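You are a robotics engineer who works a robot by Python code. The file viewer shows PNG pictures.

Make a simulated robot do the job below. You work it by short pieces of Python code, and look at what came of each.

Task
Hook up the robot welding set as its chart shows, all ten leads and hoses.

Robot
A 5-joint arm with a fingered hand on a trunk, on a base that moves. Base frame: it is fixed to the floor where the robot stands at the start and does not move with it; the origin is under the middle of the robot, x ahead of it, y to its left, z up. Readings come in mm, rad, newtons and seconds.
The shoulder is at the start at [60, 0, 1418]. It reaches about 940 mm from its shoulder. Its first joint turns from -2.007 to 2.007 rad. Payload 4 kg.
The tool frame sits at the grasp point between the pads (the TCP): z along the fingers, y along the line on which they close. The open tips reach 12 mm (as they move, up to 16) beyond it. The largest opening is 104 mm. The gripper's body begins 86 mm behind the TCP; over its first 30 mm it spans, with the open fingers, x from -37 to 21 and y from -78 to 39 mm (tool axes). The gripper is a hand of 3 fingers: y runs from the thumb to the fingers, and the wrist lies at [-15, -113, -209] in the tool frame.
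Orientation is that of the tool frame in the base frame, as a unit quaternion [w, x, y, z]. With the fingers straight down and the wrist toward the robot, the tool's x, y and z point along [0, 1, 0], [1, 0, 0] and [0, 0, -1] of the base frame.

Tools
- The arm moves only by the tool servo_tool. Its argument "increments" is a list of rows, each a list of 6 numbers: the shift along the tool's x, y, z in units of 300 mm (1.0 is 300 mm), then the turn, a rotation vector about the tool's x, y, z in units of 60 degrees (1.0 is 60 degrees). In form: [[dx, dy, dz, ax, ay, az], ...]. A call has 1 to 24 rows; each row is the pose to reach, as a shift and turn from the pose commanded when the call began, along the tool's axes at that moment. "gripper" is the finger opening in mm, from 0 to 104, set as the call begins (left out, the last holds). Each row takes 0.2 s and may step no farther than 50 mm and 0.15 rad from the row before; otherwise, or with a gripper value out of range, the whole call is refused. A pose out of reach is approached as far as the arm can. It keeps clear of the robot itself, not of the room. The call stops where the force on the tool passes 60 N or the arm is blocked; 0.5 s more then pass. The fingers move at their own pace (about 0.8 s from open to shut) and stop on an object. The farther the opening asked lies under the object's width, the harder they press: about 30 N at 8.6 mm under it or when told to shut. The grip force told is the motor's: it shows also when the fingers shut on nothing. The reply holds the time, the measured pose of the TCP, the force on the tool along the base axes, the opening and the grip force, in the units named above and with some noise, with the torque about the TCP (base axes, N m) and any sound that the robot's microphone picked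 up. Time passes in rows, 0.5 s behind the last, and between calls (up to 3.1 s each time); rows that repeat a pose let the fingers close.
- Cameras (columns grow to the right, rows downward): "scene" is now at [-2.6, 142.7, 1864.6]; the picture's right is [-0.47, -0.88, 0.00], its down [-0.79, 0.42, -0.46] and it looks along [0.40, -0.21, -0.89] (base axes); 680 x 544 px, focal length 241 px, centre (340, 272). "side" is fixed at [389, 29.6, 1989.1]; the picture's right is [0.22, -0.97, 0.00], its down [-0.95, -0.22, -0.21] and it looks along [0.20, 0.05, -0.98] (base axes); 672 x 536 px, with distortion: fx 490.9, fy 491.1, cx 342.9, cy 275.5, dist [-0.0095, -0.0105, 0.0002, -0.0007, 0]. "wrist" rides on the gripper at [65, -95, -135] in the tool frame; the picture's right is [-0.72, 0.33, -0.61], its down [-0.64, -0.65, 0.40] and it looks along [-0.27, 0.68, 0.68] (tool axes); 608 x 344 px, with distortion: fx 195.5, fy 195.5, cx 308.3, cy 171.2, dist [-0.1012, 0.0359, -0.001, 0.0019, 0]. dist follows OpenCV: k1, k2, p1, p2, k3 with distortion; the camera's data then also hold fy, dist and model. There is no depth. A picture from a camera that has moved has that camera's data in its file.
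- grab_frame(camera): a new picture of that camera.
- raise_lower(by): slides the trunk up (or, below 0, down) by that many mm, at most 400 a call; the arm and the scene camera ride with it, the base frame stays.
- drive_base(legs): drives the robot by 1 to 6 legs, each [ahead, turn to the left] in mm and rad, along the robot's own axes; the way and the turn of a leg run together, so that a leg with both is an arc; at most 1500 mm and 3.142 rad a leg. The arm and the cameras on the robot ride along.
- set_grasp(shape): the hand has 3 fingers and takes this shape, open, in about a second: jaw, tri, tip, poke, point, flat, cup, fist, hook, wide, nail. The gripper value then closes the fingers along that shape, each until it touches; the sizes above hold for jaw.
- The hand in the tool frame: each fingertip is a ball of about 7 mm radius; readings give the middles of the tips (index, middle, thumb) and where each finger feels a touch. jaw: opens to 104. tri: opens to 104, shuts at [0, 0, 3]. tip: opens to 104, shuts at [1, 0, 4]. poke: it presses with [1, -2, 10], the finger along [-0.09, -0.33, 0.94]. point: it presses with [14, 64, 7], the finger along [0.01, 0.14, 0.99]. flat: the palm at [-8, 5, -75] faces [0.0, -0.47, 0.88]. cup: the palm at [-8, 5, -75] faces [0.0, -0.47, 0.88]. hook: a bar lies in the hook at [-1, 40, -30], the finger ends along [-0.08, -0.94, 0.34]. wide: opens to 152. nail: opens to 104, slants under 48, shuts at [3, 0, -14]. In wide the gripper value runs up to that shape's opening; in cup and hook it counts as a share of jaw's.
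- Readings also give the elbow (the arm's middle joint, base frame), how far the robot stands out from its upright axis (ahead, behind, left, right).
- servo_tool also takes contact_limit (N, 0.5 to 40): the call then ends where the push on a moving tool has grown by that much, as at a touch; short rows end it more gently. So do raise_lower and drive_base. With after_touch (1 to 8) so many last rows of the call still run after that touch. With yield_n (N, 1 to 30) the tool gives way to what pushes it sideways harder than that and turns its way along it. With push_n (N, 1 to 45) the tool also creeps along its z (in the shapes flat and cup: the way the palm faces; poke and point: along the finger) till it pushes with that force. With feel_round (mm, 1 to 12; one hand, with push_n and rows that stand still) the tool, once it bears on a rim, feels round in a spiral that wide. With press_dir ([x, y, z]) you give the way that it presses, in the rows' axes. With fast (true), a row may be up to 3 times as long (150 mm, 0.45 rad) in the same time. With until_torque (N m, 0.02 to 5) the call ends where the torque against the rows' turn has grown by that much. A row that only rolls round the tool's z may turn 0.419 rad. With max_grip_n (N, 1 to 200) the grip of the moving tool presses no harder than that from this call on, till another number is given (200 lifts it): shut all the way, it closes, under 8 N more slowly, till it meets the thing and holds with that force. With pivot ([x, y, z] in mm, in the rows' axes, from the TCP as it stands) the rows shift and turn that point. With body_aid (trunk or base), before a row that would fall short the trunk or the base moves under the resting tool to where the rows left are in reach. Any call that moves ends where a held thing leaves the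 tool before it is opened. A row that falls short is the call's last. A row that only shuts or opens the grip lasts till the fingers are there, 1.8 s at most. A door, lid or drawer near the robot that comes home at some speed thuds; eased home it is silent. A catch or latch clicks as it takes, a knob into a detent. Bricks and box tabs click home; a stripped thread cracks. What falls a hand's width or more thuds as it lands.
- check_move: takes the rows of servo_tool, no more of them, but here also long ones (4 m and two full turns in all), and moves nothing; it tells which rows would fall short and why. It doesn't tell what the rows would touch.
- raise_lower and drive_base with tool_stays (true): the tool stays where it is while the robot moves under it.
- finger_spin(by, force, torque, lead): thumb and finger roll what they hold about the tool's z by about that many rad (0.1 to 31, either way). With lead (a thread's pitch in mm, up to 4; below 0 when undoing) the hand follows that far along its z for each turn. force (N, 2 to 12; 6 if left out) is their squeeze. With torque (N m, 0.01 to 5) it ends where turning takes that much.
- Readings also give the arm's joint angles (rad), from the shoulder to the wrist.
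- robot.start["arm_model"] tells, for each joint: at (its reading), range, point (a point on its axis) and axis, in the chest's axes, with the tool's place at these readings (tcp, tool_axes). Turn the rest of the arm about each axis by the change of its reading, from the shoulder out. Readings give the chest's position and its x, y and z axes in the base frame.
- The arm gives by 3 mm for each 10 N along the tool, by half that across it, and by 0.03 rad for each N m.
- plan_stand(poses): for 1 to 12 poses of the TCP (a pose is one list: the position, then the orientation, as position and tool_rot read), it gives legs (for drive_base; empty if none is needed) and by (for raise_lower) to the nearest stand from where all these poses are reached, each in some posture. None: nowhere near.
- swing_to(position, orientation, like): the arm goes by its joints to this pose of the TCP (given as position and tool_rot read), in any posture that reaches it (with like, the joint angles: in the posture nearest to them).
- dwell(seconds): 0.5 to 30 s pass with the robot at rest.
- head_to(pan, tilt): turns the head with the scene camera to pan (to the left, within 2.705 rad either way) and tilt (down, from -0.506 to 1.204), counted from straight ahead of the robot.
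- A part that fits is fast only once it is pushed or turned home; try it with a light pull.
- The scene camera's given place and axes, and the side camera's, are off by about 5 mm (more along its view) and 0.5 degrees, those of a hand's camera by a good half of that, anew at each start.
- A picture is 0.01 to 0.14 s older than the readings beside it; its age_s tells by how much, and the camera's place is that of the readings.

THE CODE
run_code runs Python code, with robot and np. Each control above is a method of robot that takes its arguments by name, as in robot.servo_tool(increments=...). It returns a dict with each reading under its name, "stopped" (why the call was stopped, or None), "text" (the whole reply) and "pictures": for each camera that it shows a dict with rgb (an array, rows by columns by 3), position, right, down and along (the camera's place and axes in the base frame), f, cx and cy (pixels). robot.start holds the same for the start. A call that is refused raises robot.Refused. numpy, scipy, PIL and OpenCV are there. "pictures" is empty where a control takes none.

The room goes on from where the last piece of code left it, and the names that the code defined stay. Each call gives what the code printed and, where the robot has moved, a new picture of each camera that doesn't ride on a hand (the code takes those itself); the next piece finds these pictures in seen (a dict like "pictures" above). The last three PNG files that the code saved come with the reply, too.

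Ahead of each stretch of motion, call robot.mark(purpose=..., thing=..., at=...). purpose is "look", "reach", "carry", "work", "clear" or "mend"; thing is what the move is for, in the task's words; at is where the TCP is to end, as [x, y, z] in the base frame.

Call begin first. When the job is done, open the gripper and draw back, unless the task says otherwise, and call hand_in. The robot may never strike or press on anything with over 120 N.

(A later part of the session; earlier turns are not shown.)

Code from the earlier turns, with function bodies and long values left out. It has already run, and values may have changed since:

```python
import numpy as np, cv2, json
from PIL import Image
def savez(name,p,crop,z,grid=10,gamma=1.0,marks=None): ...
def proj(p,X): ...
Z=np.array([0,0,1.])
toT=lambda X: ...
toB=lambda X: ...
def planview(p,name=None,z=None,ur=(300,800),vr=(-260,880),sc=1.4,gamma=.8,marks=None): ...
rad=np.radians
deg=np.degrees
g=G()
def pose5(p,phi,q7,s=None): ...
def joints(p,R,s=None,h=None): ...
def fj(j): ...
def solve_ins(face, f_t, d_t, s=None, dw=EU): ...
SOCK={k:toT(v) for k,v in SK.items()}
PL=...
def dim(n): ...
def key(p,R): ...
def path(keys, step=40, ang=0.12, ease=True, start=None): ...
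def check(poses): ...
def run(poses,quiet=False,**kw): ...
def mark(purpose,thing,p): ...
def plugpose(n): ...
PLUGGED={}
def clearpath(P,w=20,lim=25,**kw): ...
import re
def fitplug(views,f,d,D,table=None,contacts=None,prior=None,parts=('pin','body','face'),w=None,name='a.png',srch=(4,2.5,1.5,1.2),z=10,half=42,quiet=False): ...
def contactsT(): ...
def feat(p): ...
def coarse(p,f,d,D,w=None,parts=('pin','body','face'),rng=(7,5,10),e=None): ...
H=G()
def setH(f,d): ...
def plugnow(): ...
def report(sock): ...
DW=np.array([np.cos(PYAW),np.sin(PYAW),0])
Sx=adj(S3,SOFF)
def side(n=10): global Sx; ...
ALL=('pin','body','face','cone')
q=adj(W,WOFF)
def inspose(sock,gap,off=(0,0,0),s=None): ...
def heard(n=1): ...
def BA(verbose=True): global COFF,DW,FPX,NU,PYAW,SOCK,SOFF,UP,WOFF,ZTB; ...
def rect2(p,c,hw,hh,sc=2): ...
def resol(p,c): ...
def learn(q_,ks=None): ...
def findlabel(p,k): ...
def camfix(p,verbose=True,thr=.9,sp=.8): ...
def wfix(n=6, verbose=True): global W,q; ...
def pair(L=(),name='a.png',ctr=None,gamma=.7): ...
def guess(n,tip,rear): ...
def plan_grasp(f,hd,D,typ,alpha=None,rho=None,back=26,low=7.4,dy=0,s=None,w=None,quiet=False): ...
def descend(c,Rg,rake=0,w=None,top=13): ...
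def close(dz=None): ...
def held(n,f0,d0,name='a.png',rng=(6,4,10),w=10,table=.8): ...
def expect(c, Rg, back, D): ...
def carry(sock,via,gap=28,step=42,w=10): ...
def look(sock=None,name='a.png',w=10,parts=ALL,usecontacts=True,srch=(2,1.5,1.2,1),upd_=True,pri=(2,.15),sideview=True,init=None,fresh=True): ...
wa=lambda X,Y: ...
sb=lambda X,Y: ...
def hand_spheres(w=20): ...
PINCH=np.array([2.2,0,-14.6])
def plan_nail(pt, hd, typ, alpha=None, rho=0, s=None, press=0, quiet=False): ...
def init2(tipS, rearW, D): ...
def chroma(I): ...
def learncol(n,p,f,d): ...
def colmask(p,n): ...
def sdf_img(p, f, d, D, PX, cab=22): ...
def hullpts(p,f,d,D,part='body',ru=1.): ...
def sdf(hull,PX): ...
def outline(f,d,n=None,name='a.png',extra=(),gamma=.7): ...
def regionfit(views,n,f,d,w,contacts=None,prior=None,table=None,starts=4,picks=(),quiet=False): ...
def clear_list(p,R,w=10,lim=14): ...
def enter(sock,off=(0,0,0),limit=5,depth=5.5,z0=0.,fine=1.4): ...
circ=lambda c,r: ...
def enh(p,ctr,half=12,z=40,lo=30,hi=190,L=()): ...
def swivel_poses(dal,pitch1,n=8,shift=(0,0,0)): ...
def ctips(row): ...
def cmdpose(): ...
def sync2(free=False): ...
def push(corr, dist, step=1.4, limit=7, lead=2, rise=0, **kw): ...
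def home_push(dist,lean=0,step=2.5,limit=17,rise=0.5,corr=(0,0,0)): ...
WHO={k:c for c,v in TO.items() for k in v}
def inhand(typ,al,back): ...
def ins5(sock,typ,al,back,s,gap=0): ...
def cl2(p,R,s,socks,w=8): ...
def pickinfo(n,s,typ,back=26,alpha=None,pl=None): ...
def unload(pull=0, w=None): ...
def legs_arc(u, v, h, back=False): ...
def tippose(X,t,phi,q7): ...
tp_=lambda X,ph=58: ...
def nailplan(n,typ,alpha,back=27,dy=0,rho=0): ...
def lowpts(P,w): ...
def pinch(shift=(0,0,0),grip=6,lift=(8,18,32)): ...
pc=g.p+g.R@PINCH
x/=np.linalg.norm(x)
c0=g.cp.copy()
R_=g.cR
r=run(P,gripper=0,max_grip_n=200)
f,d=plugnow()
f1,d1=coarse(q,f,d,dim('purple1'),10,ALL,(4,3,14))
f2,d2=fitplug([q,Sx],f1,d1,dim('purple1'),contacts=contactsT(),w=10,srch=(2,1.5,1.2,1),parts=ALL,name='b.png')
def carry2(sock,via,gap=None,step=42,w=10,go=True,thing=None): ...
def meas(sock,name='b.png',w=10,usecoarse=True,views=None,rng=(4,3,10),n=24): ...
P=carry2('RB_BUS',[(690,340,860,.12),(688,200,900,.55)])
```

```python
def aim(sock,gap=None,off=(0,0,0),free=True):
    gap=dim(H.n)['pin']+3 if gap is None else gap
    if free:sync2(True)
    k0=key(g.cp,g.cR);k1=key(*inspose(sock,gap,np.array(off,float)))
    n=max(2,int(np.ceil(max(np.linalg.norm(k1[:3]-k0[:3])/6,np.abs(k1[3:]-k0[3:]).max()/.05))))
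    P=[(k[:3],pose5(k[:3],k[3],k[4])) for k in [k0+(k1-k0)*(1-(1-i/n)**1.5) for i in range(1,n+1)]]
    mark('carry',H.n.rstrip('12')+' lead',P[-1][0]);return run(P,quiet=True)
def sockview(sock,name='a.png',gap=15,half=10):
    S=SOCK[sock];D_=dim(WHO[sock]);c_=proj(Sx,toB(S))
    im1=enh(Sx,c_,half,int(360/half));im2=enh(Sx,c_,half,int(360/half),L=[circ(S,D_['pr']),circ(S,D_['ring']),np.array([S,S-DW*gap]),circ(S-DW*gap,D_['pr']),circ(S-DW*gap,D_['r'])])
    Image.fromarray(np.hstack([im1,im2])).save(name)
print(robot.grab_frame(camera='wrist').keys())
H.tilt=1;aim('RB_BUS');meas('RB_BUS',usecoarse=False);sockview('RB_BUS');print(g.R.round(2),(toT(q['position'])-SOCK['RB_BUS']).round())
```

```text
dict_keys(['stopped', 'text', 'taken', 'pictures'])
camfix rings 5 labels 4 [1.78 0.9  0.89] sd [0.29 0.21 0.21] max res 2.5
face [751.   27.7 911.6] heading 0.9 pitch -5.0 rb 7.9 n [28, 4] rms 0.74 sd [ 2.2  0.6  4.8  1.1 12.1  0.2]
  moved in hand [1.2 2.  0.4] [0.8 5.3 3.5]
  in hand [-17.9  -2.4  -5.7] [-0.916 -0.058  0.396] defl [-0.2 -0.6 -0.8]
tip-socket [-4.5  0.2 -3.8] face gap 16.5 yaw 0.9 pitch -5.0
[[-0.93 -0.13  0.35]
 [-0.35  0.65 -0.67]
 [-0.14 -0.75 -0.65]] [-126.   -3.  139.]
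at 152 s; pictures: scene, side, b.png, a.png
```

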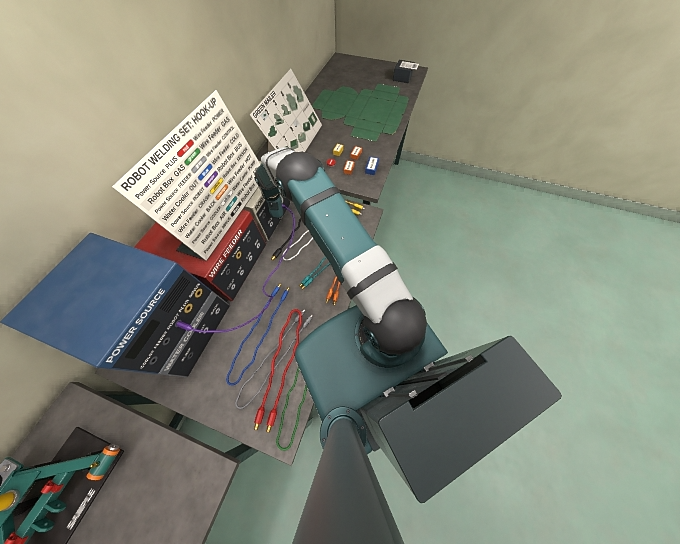

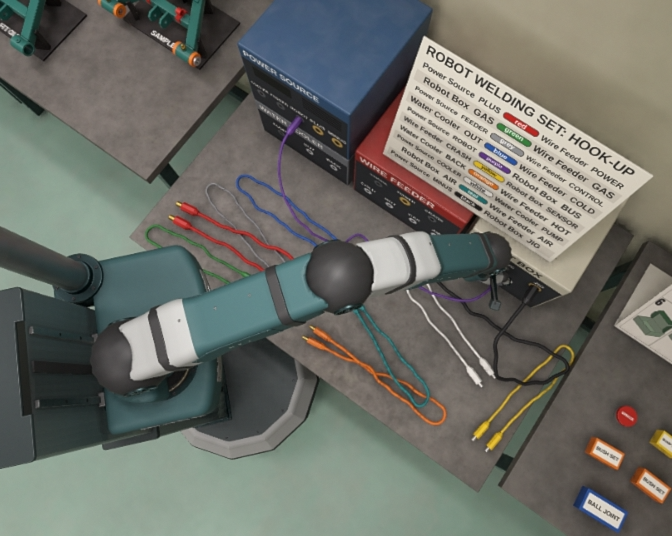

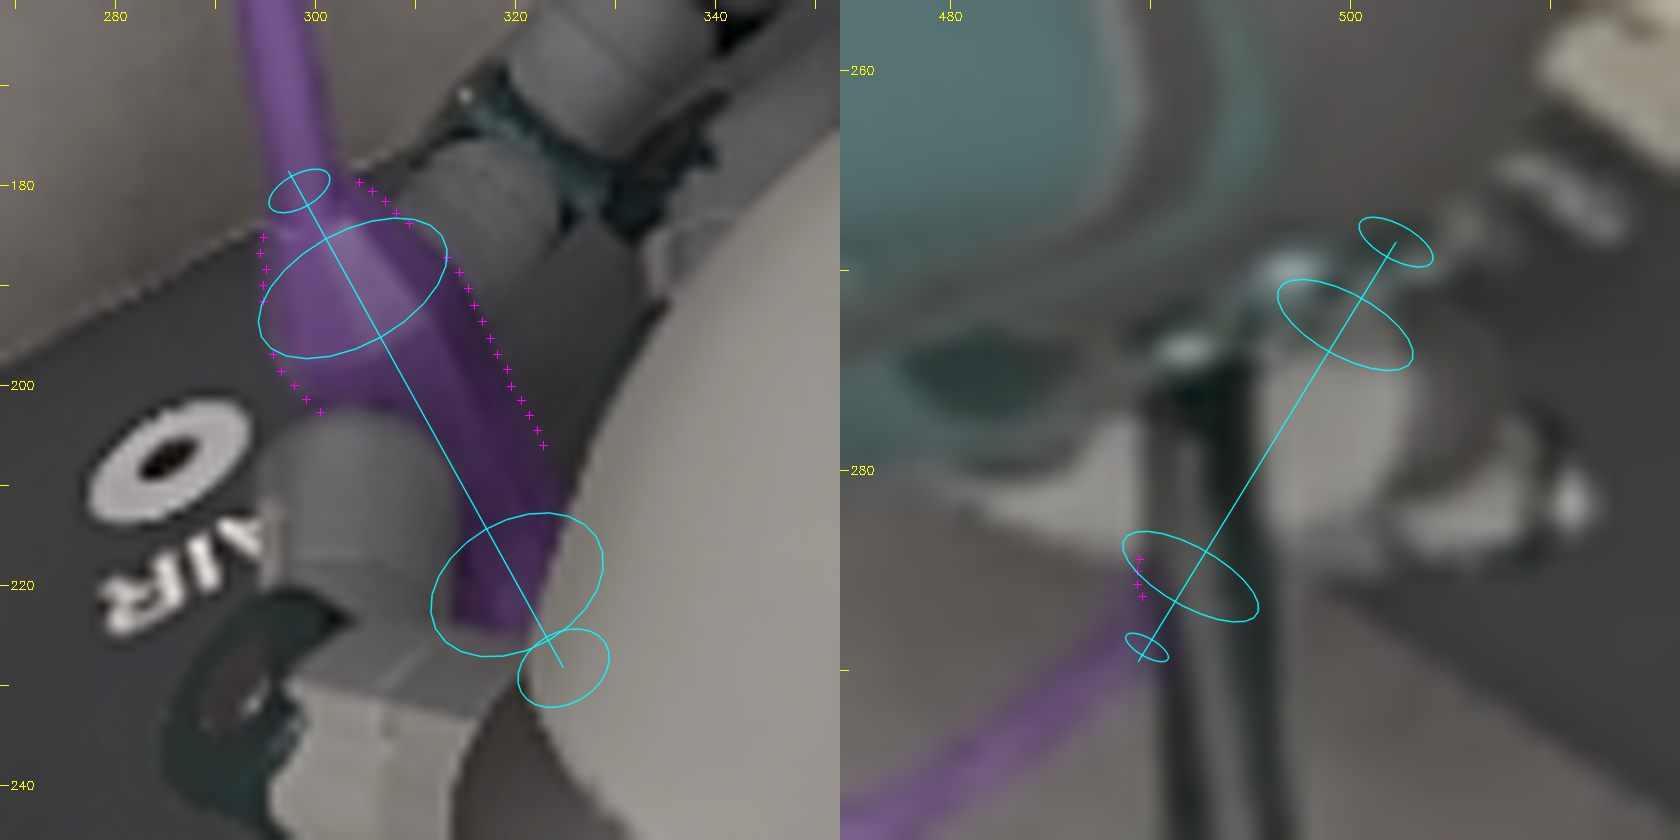

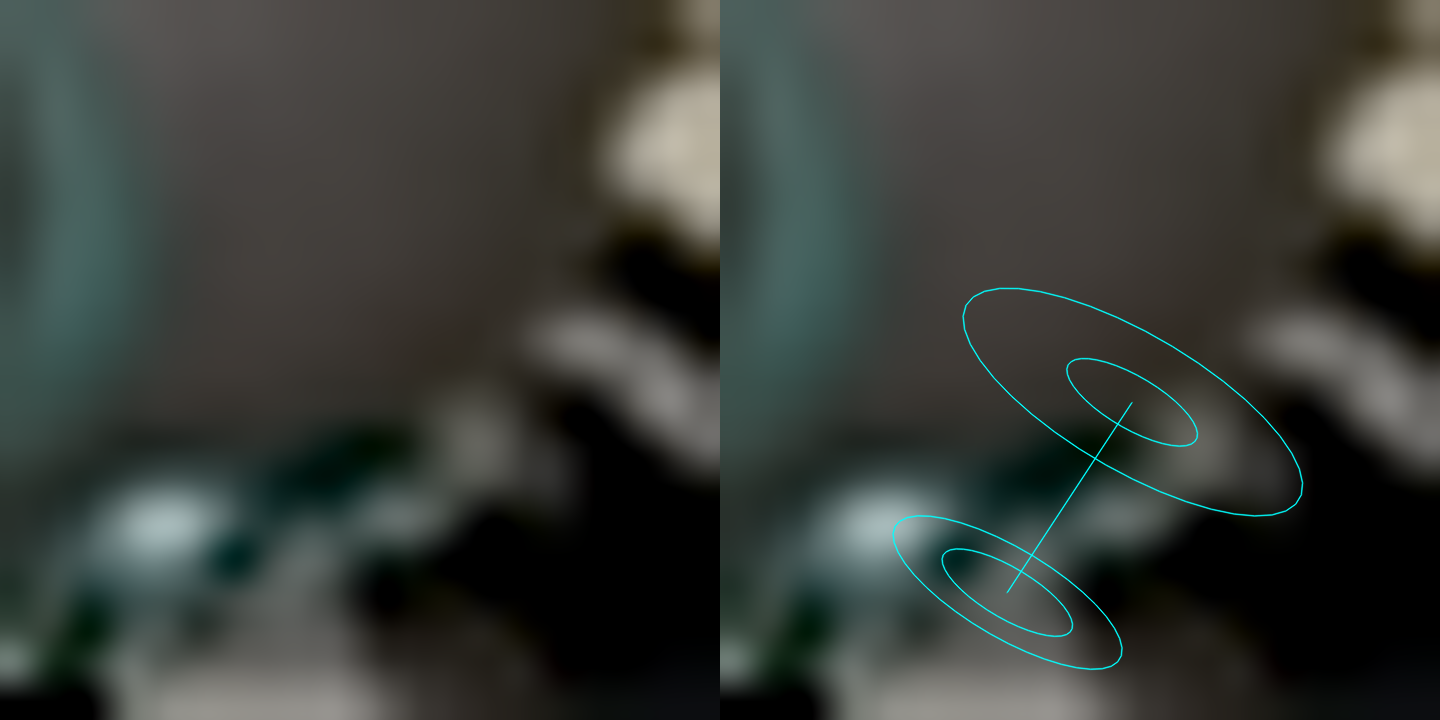

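```python
H.f=np.array([-18.9,-3.9,-6.0]);H.d=np.array([-.928,-.13,.349]);H.d/=np.linalg.norm(H.d);report('RB_BUS')
def tiperr(sock):
    f,d=plugnow();return f+dim(H.n)['pin']*d-SOCK[sock]
e=tiperr('RB_BUS')
r=push((0,-e[1],-e[2]),-e[0]+8,lead=1)
print(heard());wfix();report('RB_BUS');f,d=plugnow();side();outline(f,d,name='b.png')
```

```text
tip-socket [-3.5 -0.4 -1.3] face gap 15.5 yaw 0.2 pitch -0.1
t 153.9 p [740.   19.9 904.3] F [-1.3  0.6  0. ] open 9.6 grip 25.5 stop stopped in row 7: the force on the tool changed by as much as was asked; the commanded pose now lies on the row's line, as far along as the tool got [] touch [[3.0, 6.6, -12.7], None, [3.4, -9.7, -15.4]]
[]
camfix rings 5 labels 3 [ 0.8   0.02 -1.09] sd [0.31 0.22 0.23] max res 1.7
tip-socket [0.3 1.  0.3] face gap 11.7 yaw 0.3 pitch -0.1
at 154 s; pictures: scene, side, b.png
```

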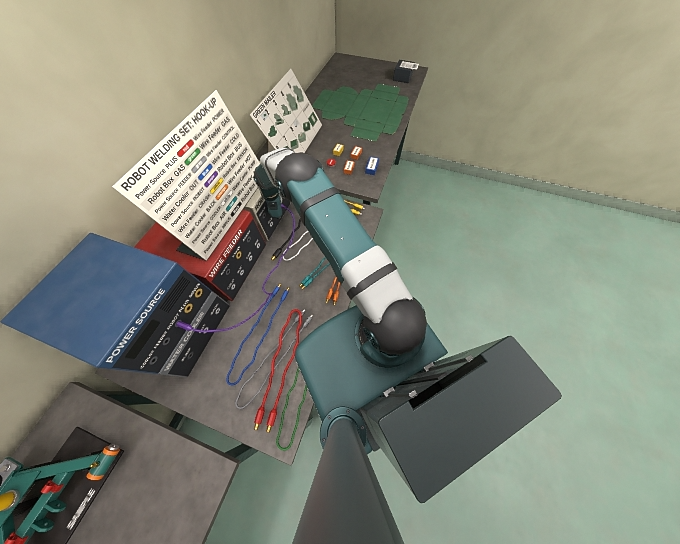

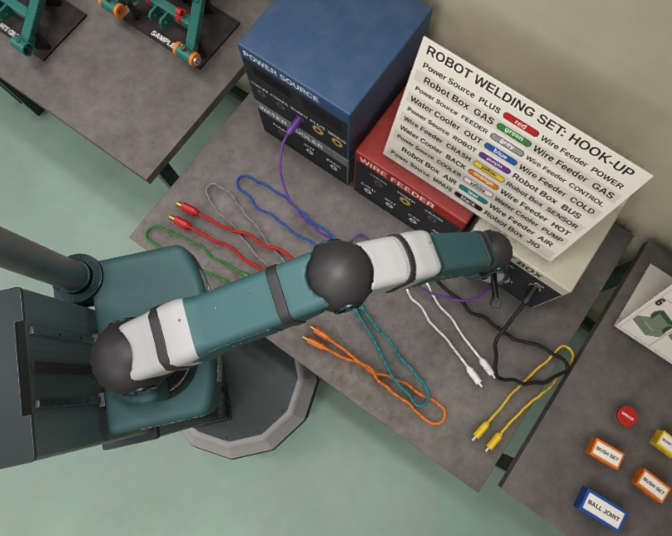

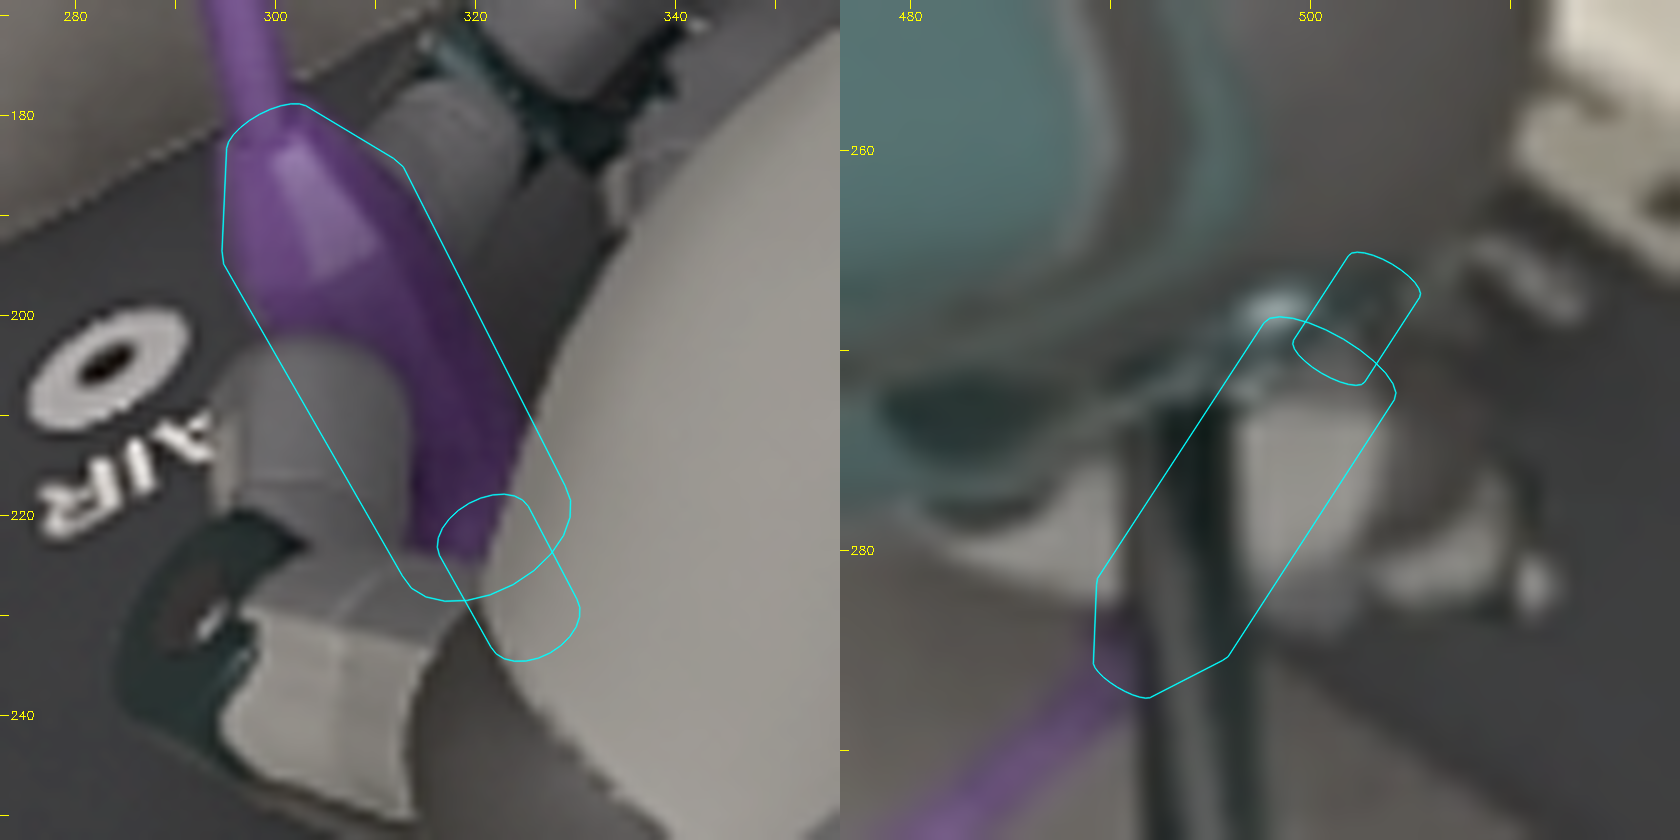

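```python
def meanF(r=None):
    r=r or g.r;m=re.search(r'mean force: (\[.*?\])',r['text']);return toT(eval(m.group(1))) if m else g.F
def slide(pts,limit=None,**kw):
    face0=g.cp+g.cR@H.f;d0=g.cR@H.d
    P=[solve_ins(face0+np.array(x,float),H.f,H.d,None,d0) for x in pts]
    mark('work',H.n.rstrip('12')+' lead',P[-1][0])
    r=run(P,**({} if limit is None else {'contact_limit':limit}),**kw);print('  mean F',meanF().round(1),r['wrist_torque'],r['fingertips'],heard());return r
print('defl',sync2().round(1))
r=slide([(.8,-.6,.3),(1.2,-.7,1.5),(1.4,-.7,2.8),(1.6,-.7,4),(1.6,-.7,4),(1.6,-.7,4)])
wfix();report('RB_BUS');f,d=plugnow();outline(f,d,name='b.png');print('defl',(g.p-g.cp).round(1))
```

```text
defl [ 0.2  0.4 -0.9]
t 155.8 p [740.3  18.2 909.5] F [-3.1  0.9 -2.9] open 10.0 grip 28.5 stop None ['mean force: [-1.7, 0.88, -2.01]'] touch [[1.6, 6.4, -12.4], None, [3.1, -9.2, -14.7]]
   off [-1.  -1.3 -0.6] [-0.11 -0.28  0.05]
  mean F [-1.9  0.2 -2. ] [0.0, 0.05, 0.04] [[2.3, 10.5, -14.5], [-8.9, -2.0, -59.9], [3.4, -14.6, -16.2]] []
camfix rings 5 labels 3 [1.14 0.07 0.51] sd [0.32 0.19 0.2 ] max res 2.3
tip-socket [ 1.4 -0.4  4.4] face gap 10.6 yaw 0.3 pitch -0.2
defl [-0.3 -0.2 -0.7]
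at 156 s; pictures: scene, side, b.png
```

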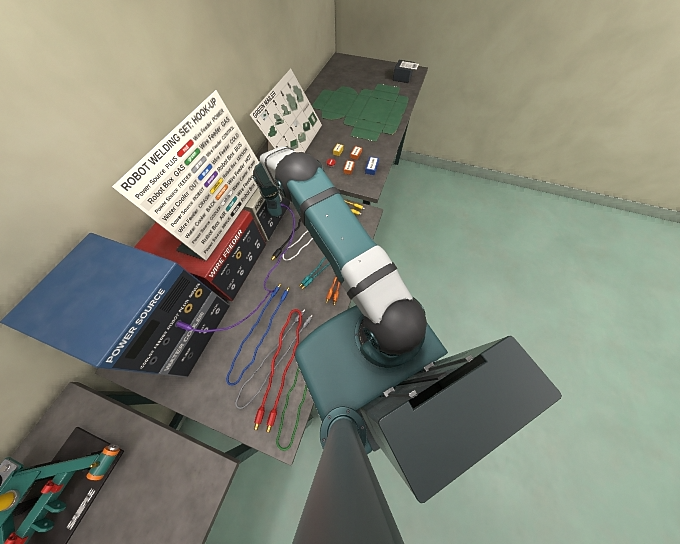

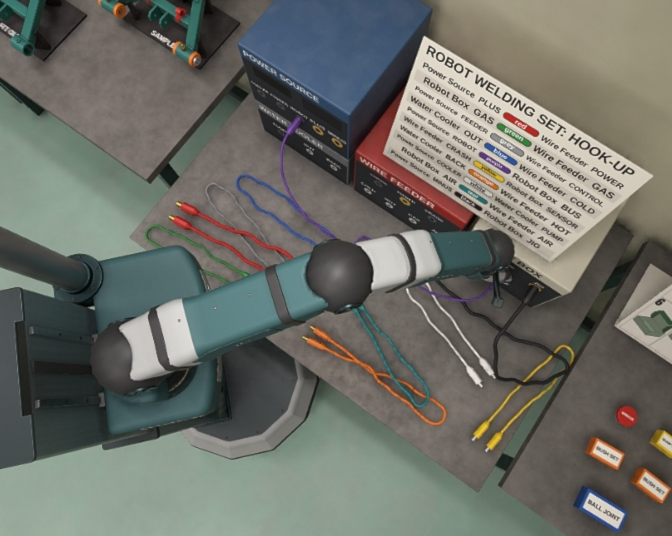

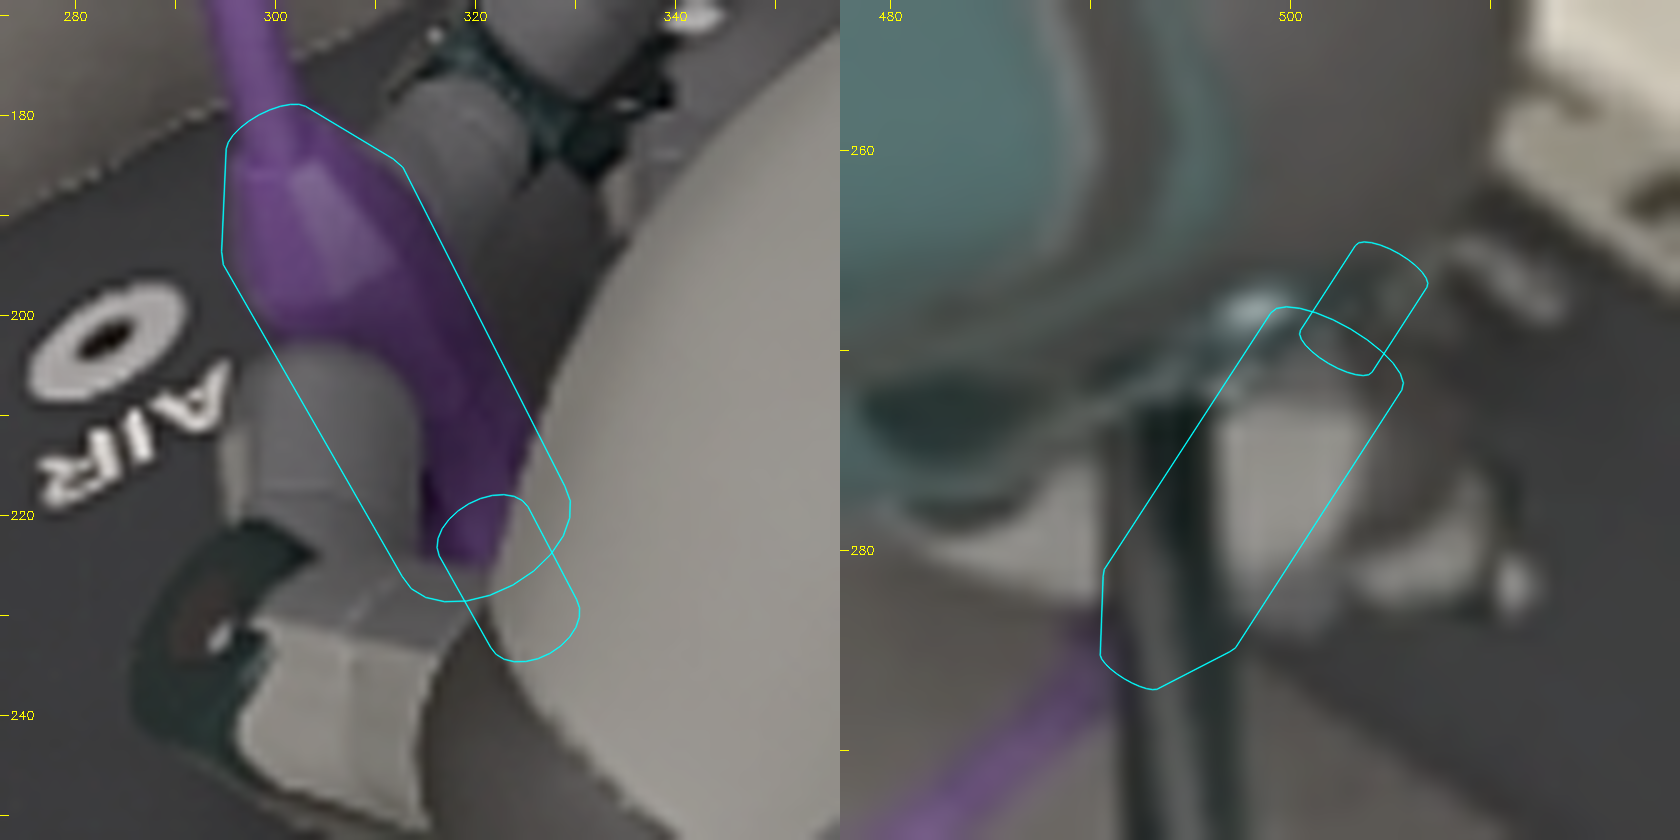

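```python
r=slide([(.6,0,-1.3),(1.5,0,-2.5),(3,0,-2.9),(4.6,0,-2.9),(6.2,0,-2.8),(7.8,0,-2.7)],limit=7)
wfix();report('RB_BUS');f,d=plugnow();outline(f,d,name='b.png');print('defl',(g.p-g.cp).round(1))
```

```text
t 157.5 p [744.9  19.1 905.6] F [-8.2  0.2 -1.5] open 9.5 grip 30.1 stop None [] touch [[1.2, 5.8, -13.1], None, [2.6, -10.1, -16.0]]
   off [-4.2 -0.3 -1.8] [-0.14 -0.33  0.02]
  mean F [-8.2  0.2 -1.5] [-0.05, -0.01, 0.06] [[2.3, 10.5, -14.5], [-9.2, -1.7, -59.1], [4.2, -13.3, -16.2]] []
camfix rings 5 labels 3 [ 0.99  0.96 -0.53] sd [0.31 0.19 0.18] max res 2.6
tip-socket [ 6.3 -0.1  1.7] face gap 5.7 yaw 0.3 pitch -0.1
defl [-3.2  0.  -0.8]
at 158 s; pictures: scene, side, b.png
```

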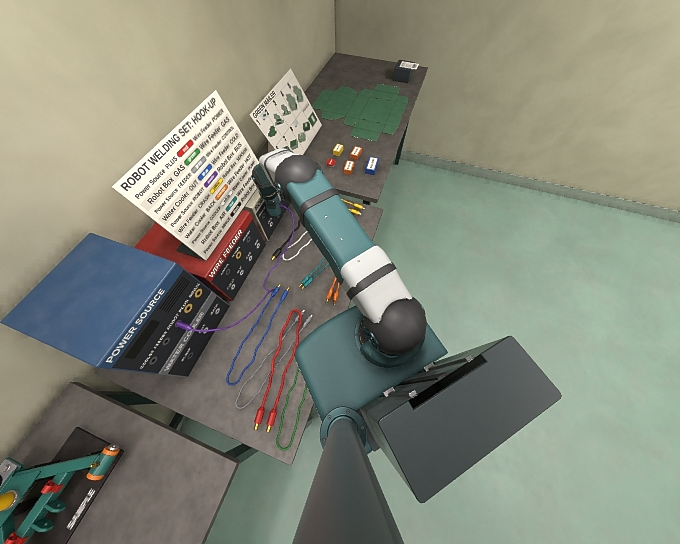

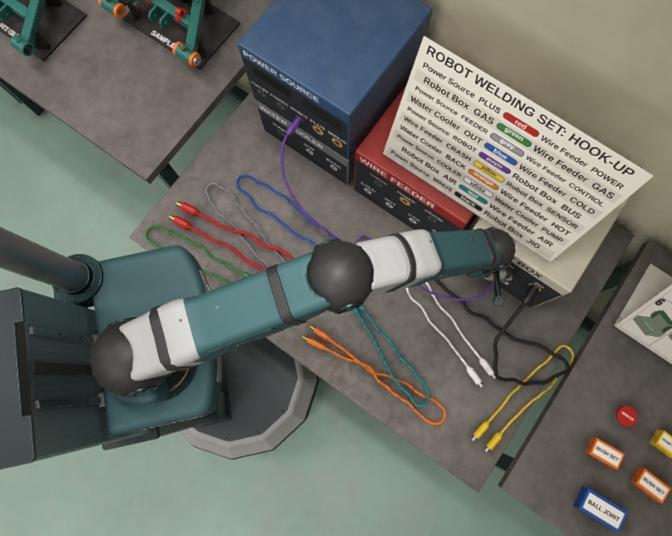

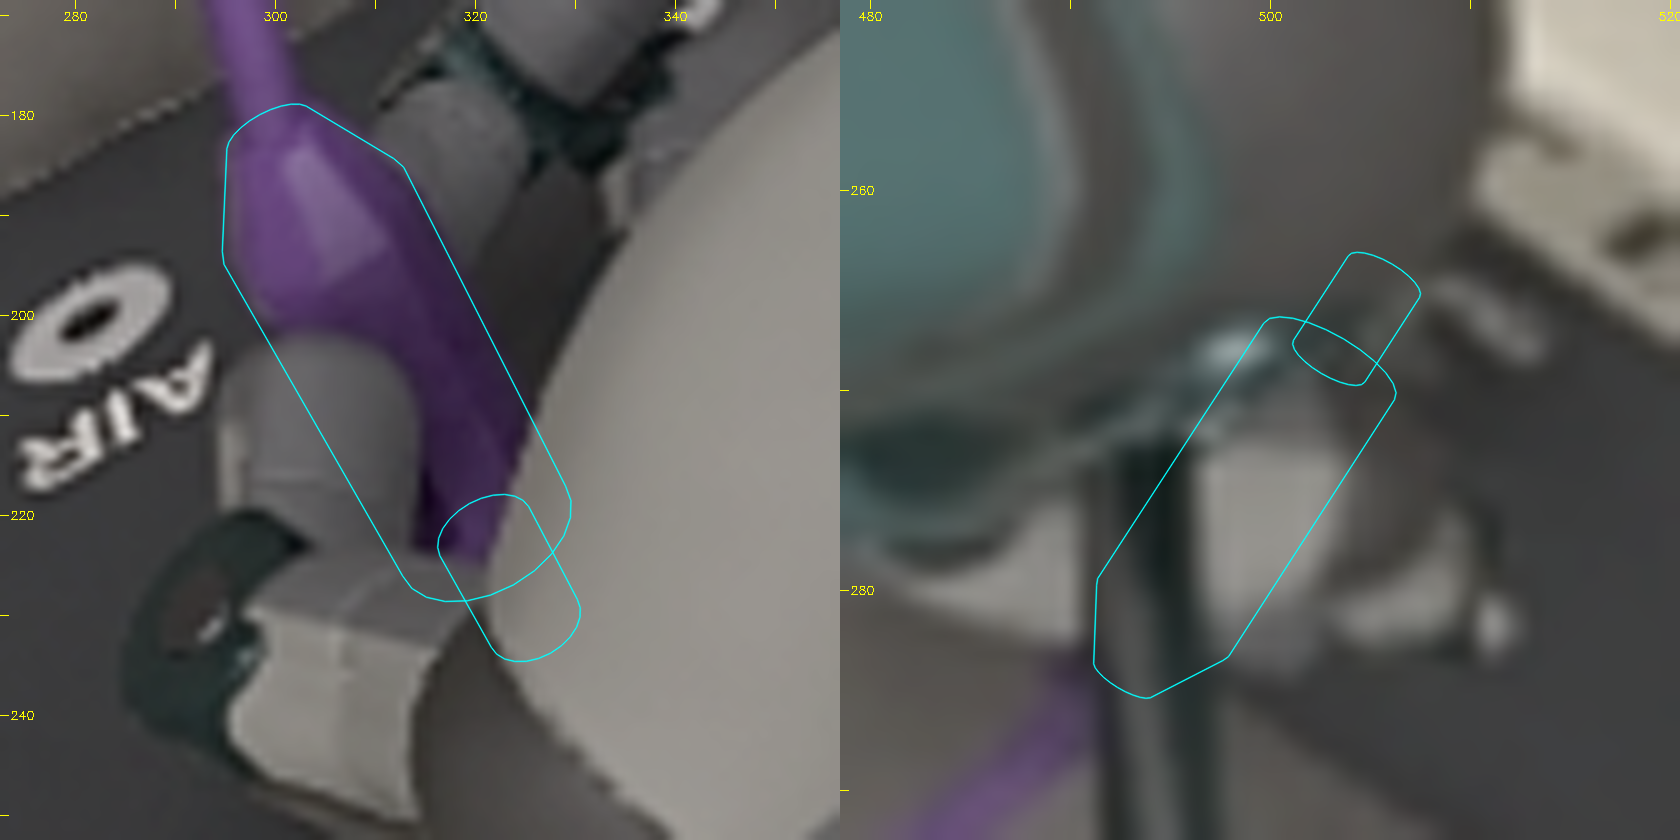

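```python
r=home_push(11,lean=0,rise=0,corr=(0,0,-.6),limit=14)
wfix();report('RB_BUS');print('defl',(g.p-g.cp).round(1))
```

```text
t 159.0 p [751.7  18.8 905.5] F [-20.1  -0.   -2.9] open 9.6 grip 29.9 stop None ['heard: snap'] touch [[2.1, 7.6, -12.8], None, [4.8, -7.9, -16.4]]
   off [-8.3 -0.7 -1.2] [ 0.17  0.03 -0.05]
['heard: snap'] [-0.05, -0.16, 0.21] [[4.4, 10.0, -14.0], [-9.2, -1.7, -59.1], [5.6, -12.2, -17.5]]
camfix rings 4 labels 4 [1.19 0.17 0.97] sd [0.28 0.2  0.18] max res 1.9
tip-socket [13.3  0.1  0. ] face gap -1.3 yaw 0.2 pitch -0.5
defl [-7.3  0.3 -1.7]
at 159 s; pictures: scene, side
```

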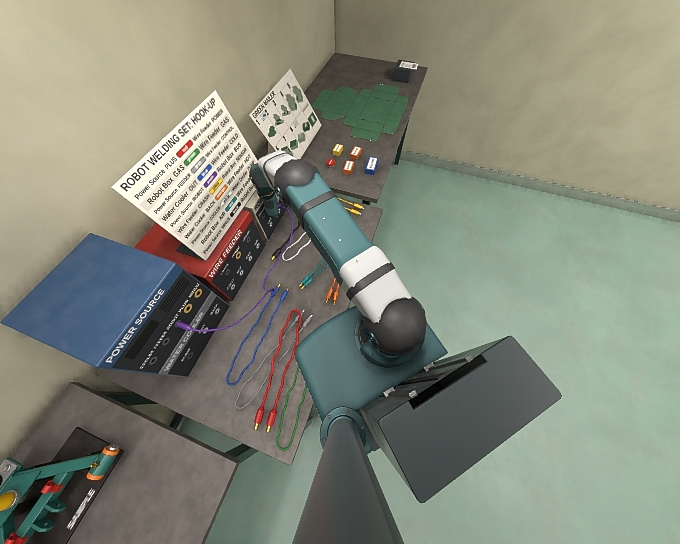

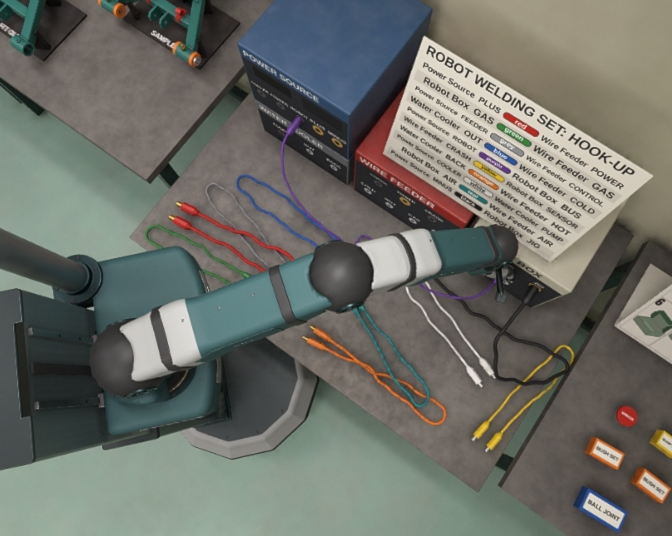

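```python
def release(sock,then,w=34,out=26,up=(-22,0,24),step=42,go=True):
    PLUGGED[sock]=H.n
    k0=key(g.cp,g.cR);k0[:3]=g.p-DW*1.5+Z*.8;zt=g.cR[:,2];mk=lambda k:(k[:3],pose5(k[:3],k[3],k[4]))
    km=k0.copy();km[:3]=(g.cp+k0[:3])/2
    ks=[k0+np.r_[-zt*out,0,0],k0+np.r_[-zt*(out+10)+np.array(up),0,0]]+list(then)
    P=[mk(k0)]*2+path(ks,step=step,start=k0);cw=clearpath(P[5:],w,12);ck=check(P);print(len(P),cw,ck[:22] if ck.startswith('every') else ck)
    if go and ck.startswith('every') and all(v[0]>2 for k,v in cw.items() if k!=sock):
        mark('clear',H.n.rstrip('12')+' lead',P[-1][0]);run([mk(km),mk(k0)],quiet=True);run(P[1:],gripper=w);return True
    print('NOT RUN');return False
c,Rg=nailplan('blue2',-1,35,27);kg=key(c,Rg)
release('RB_BUS',[np.r_[620,200,960,rad(58),rad(-85)],kg+[0,0,110,0,0]])
wfix();side();planview(Sx,'a.png');savez('b.png',q,(0,0,608,344),2,grid=20,gamma=.75)
```

```text
alpha 35.0 turn 25.3 D376 r249 radial-13 j1 29 j2 1.27 j4 2.22 j6 -1.21 roll-49 pitch41 TCP [585.2 347.2 778.3]
19 {} every row is in reach

t 165.4 p [583.2 345.  889.4] F [-0.5 -0.7  0.4] open 33.8 grip 0.1 stop None [] touch [None, None, None]
   off [-2.  -2.2  1.2] [-0.25 -0.2  -0.22]
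camfix rings 4 labels 2 [-0.16 -1.5  -0.05] sd [0.3  0.35 0.31] max res 1.3
at 165 s; pictures: scene, side, a.png, b.png
```

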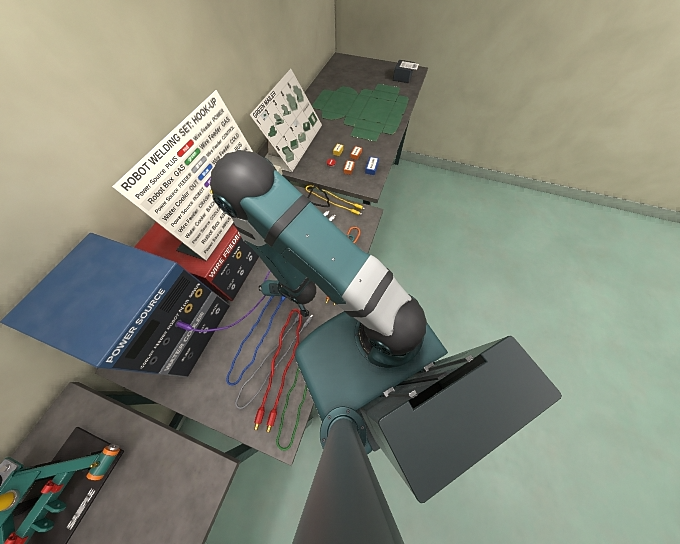

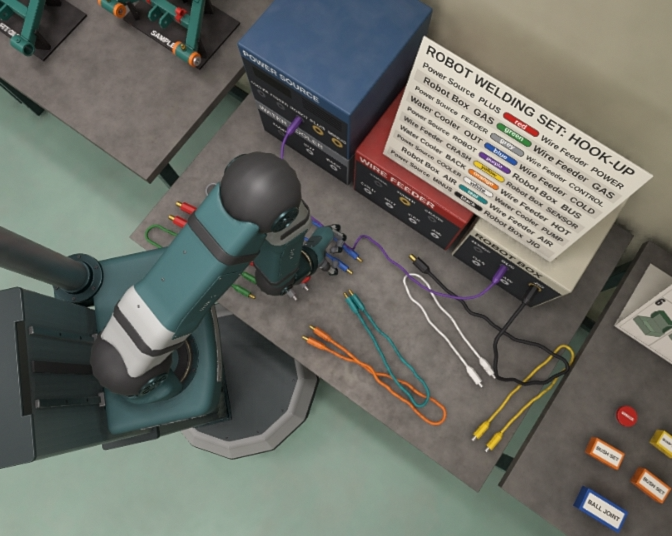

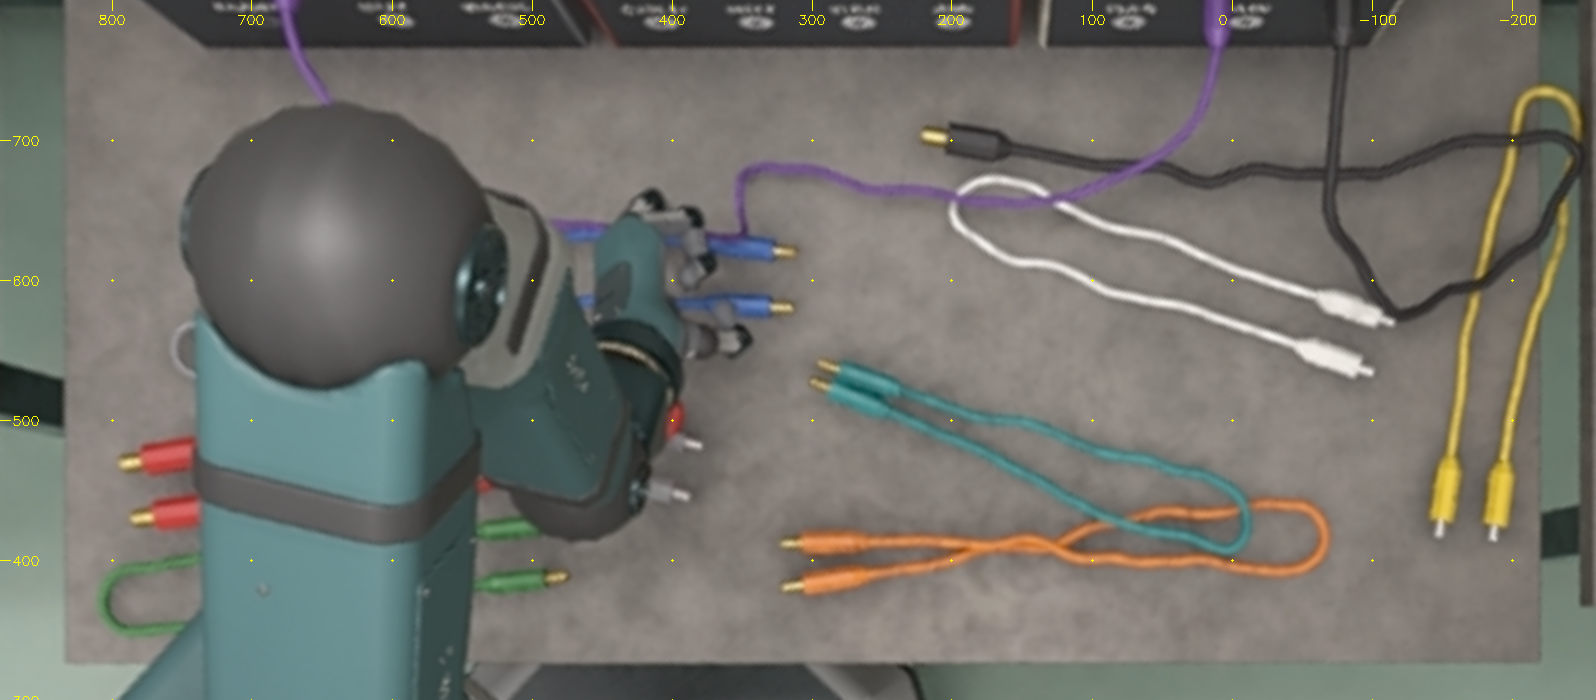

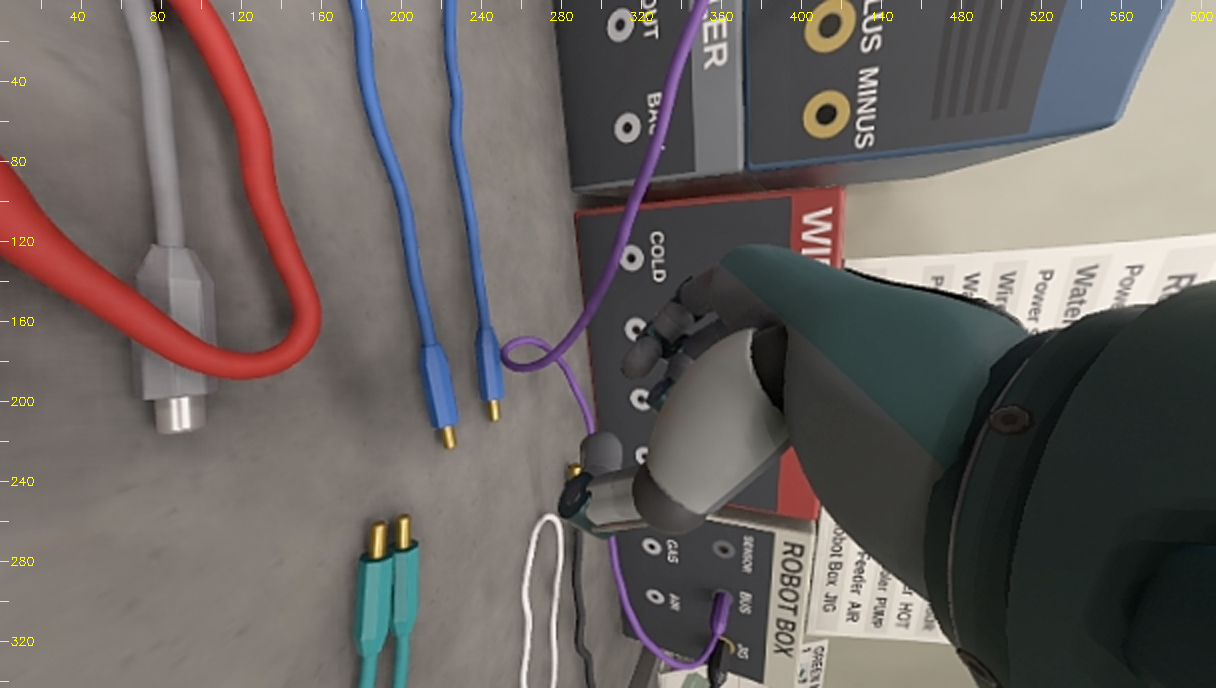

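```python
def locate2(n,views,name='b.png',w=None,rng=(5,4,7),parts=ALL,table=.3):
    f,d,hd=plugpose(n);D_=dim(n)
    f,d=coarse(views[0],f,d,D_,w,parts,rng);f,d=fitplug(views,f,d,D_,table=table,w=w,srch=(1.2,1.,1.),parts=parts,name=name)
    PL[n]=(f[0],f[1],deg(np.arctan2(d[1],d[0])));return f,d
sync2(True);print(g.off.round(1))
locate2('blue1',[q],'a.png');locate2('blue2',[q],'b.png')
c,Rg=nailplan('blue2',-1,43,25,0);kg=key(c,Rg)
P=path([kg+[0,0,24,0,0]],step=30)+[(c+Z*h,Rg) for h in(13,6,1)]
print(len(P),clearpath(P,28,20),lowpts(P,28),check(P)[:200]);S_=hand_spheres(28);print((c+S_[:,:3]@Rg.T)[[2,4,5,10,17,18,-6,-5]].round())
for al in(28,32,36,40):
    b,o,j=cl2(*ins5('WC_OUT',-1,al,25,g.s),g.s,['PS_ROBOT']);print(al,round(b),o,fj(j))
```

```text
[0.8 0.8 1.7]
face [621.4 328.  787. ] heading -96.0 pitch -0.1 rb 7.5 n [68] rms 0.58 sd [0.3 0.3 0.2 0.7 0.5 0.1]
face [581.1 330.8 787. ] heading -92.0 pitch -0.1 rb 7.7 n [74] rms 0.56 sd [0.2 0.3 0.2 0.5 0.5 0.1]
alpha 43.0 turn 31.3 D379 r235 radial-13 j1 29 j2 1.34 j4 2.21 j6 -1.35 roll-57 pitch36 TCP [587.6 345.7 779.5]
8 {'table': (1.9, 15, 7)} [99, 75, 51, 33, 25, 14, 7, 2] every row is in reach
fingertips at the last pose, as now bent (base frame): [[696.0, 111.0, 788.0], [666.0, 122.0, 820.0], [647.0, 106.0, 788.0]]
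[[610. 377. 793.]
 [610. 397. 808.]
 [600. 401. 816.]
 [591. 364. 808.]
 [549. 340. 791.]
 [543. 338. 793.]
 [424. 405. 943.]
 [424. 426. 836.]]
28 13 {'PS_ROBOT': (-12, -26)} D524 r488 radial15 j1 58 j2 1.09 j4 1.66 j6 -0.01 roll-91 pitch67
32 15 {'PS_ROBOT': (-3, -28)} D514 r475 radial15 j1 58 j2 1.09 j4 1.70 j6 -0.10 roll-94 pitch64
36 16 {'PS_ROBOT': (5, -26)} D505 r463 radial16 j1 58 j2 1.09 j4 1.74 j6 -0.20 roll-96 pitch61
40 17 {'PS_ROBOT': (14, -26)} D496 r451 radial16 j1 58 j2 1.09 j4 1.78 j6 -0.29 roll-99 pitch58
at 165 s; pictures: scene, side, a.png, b.png
```

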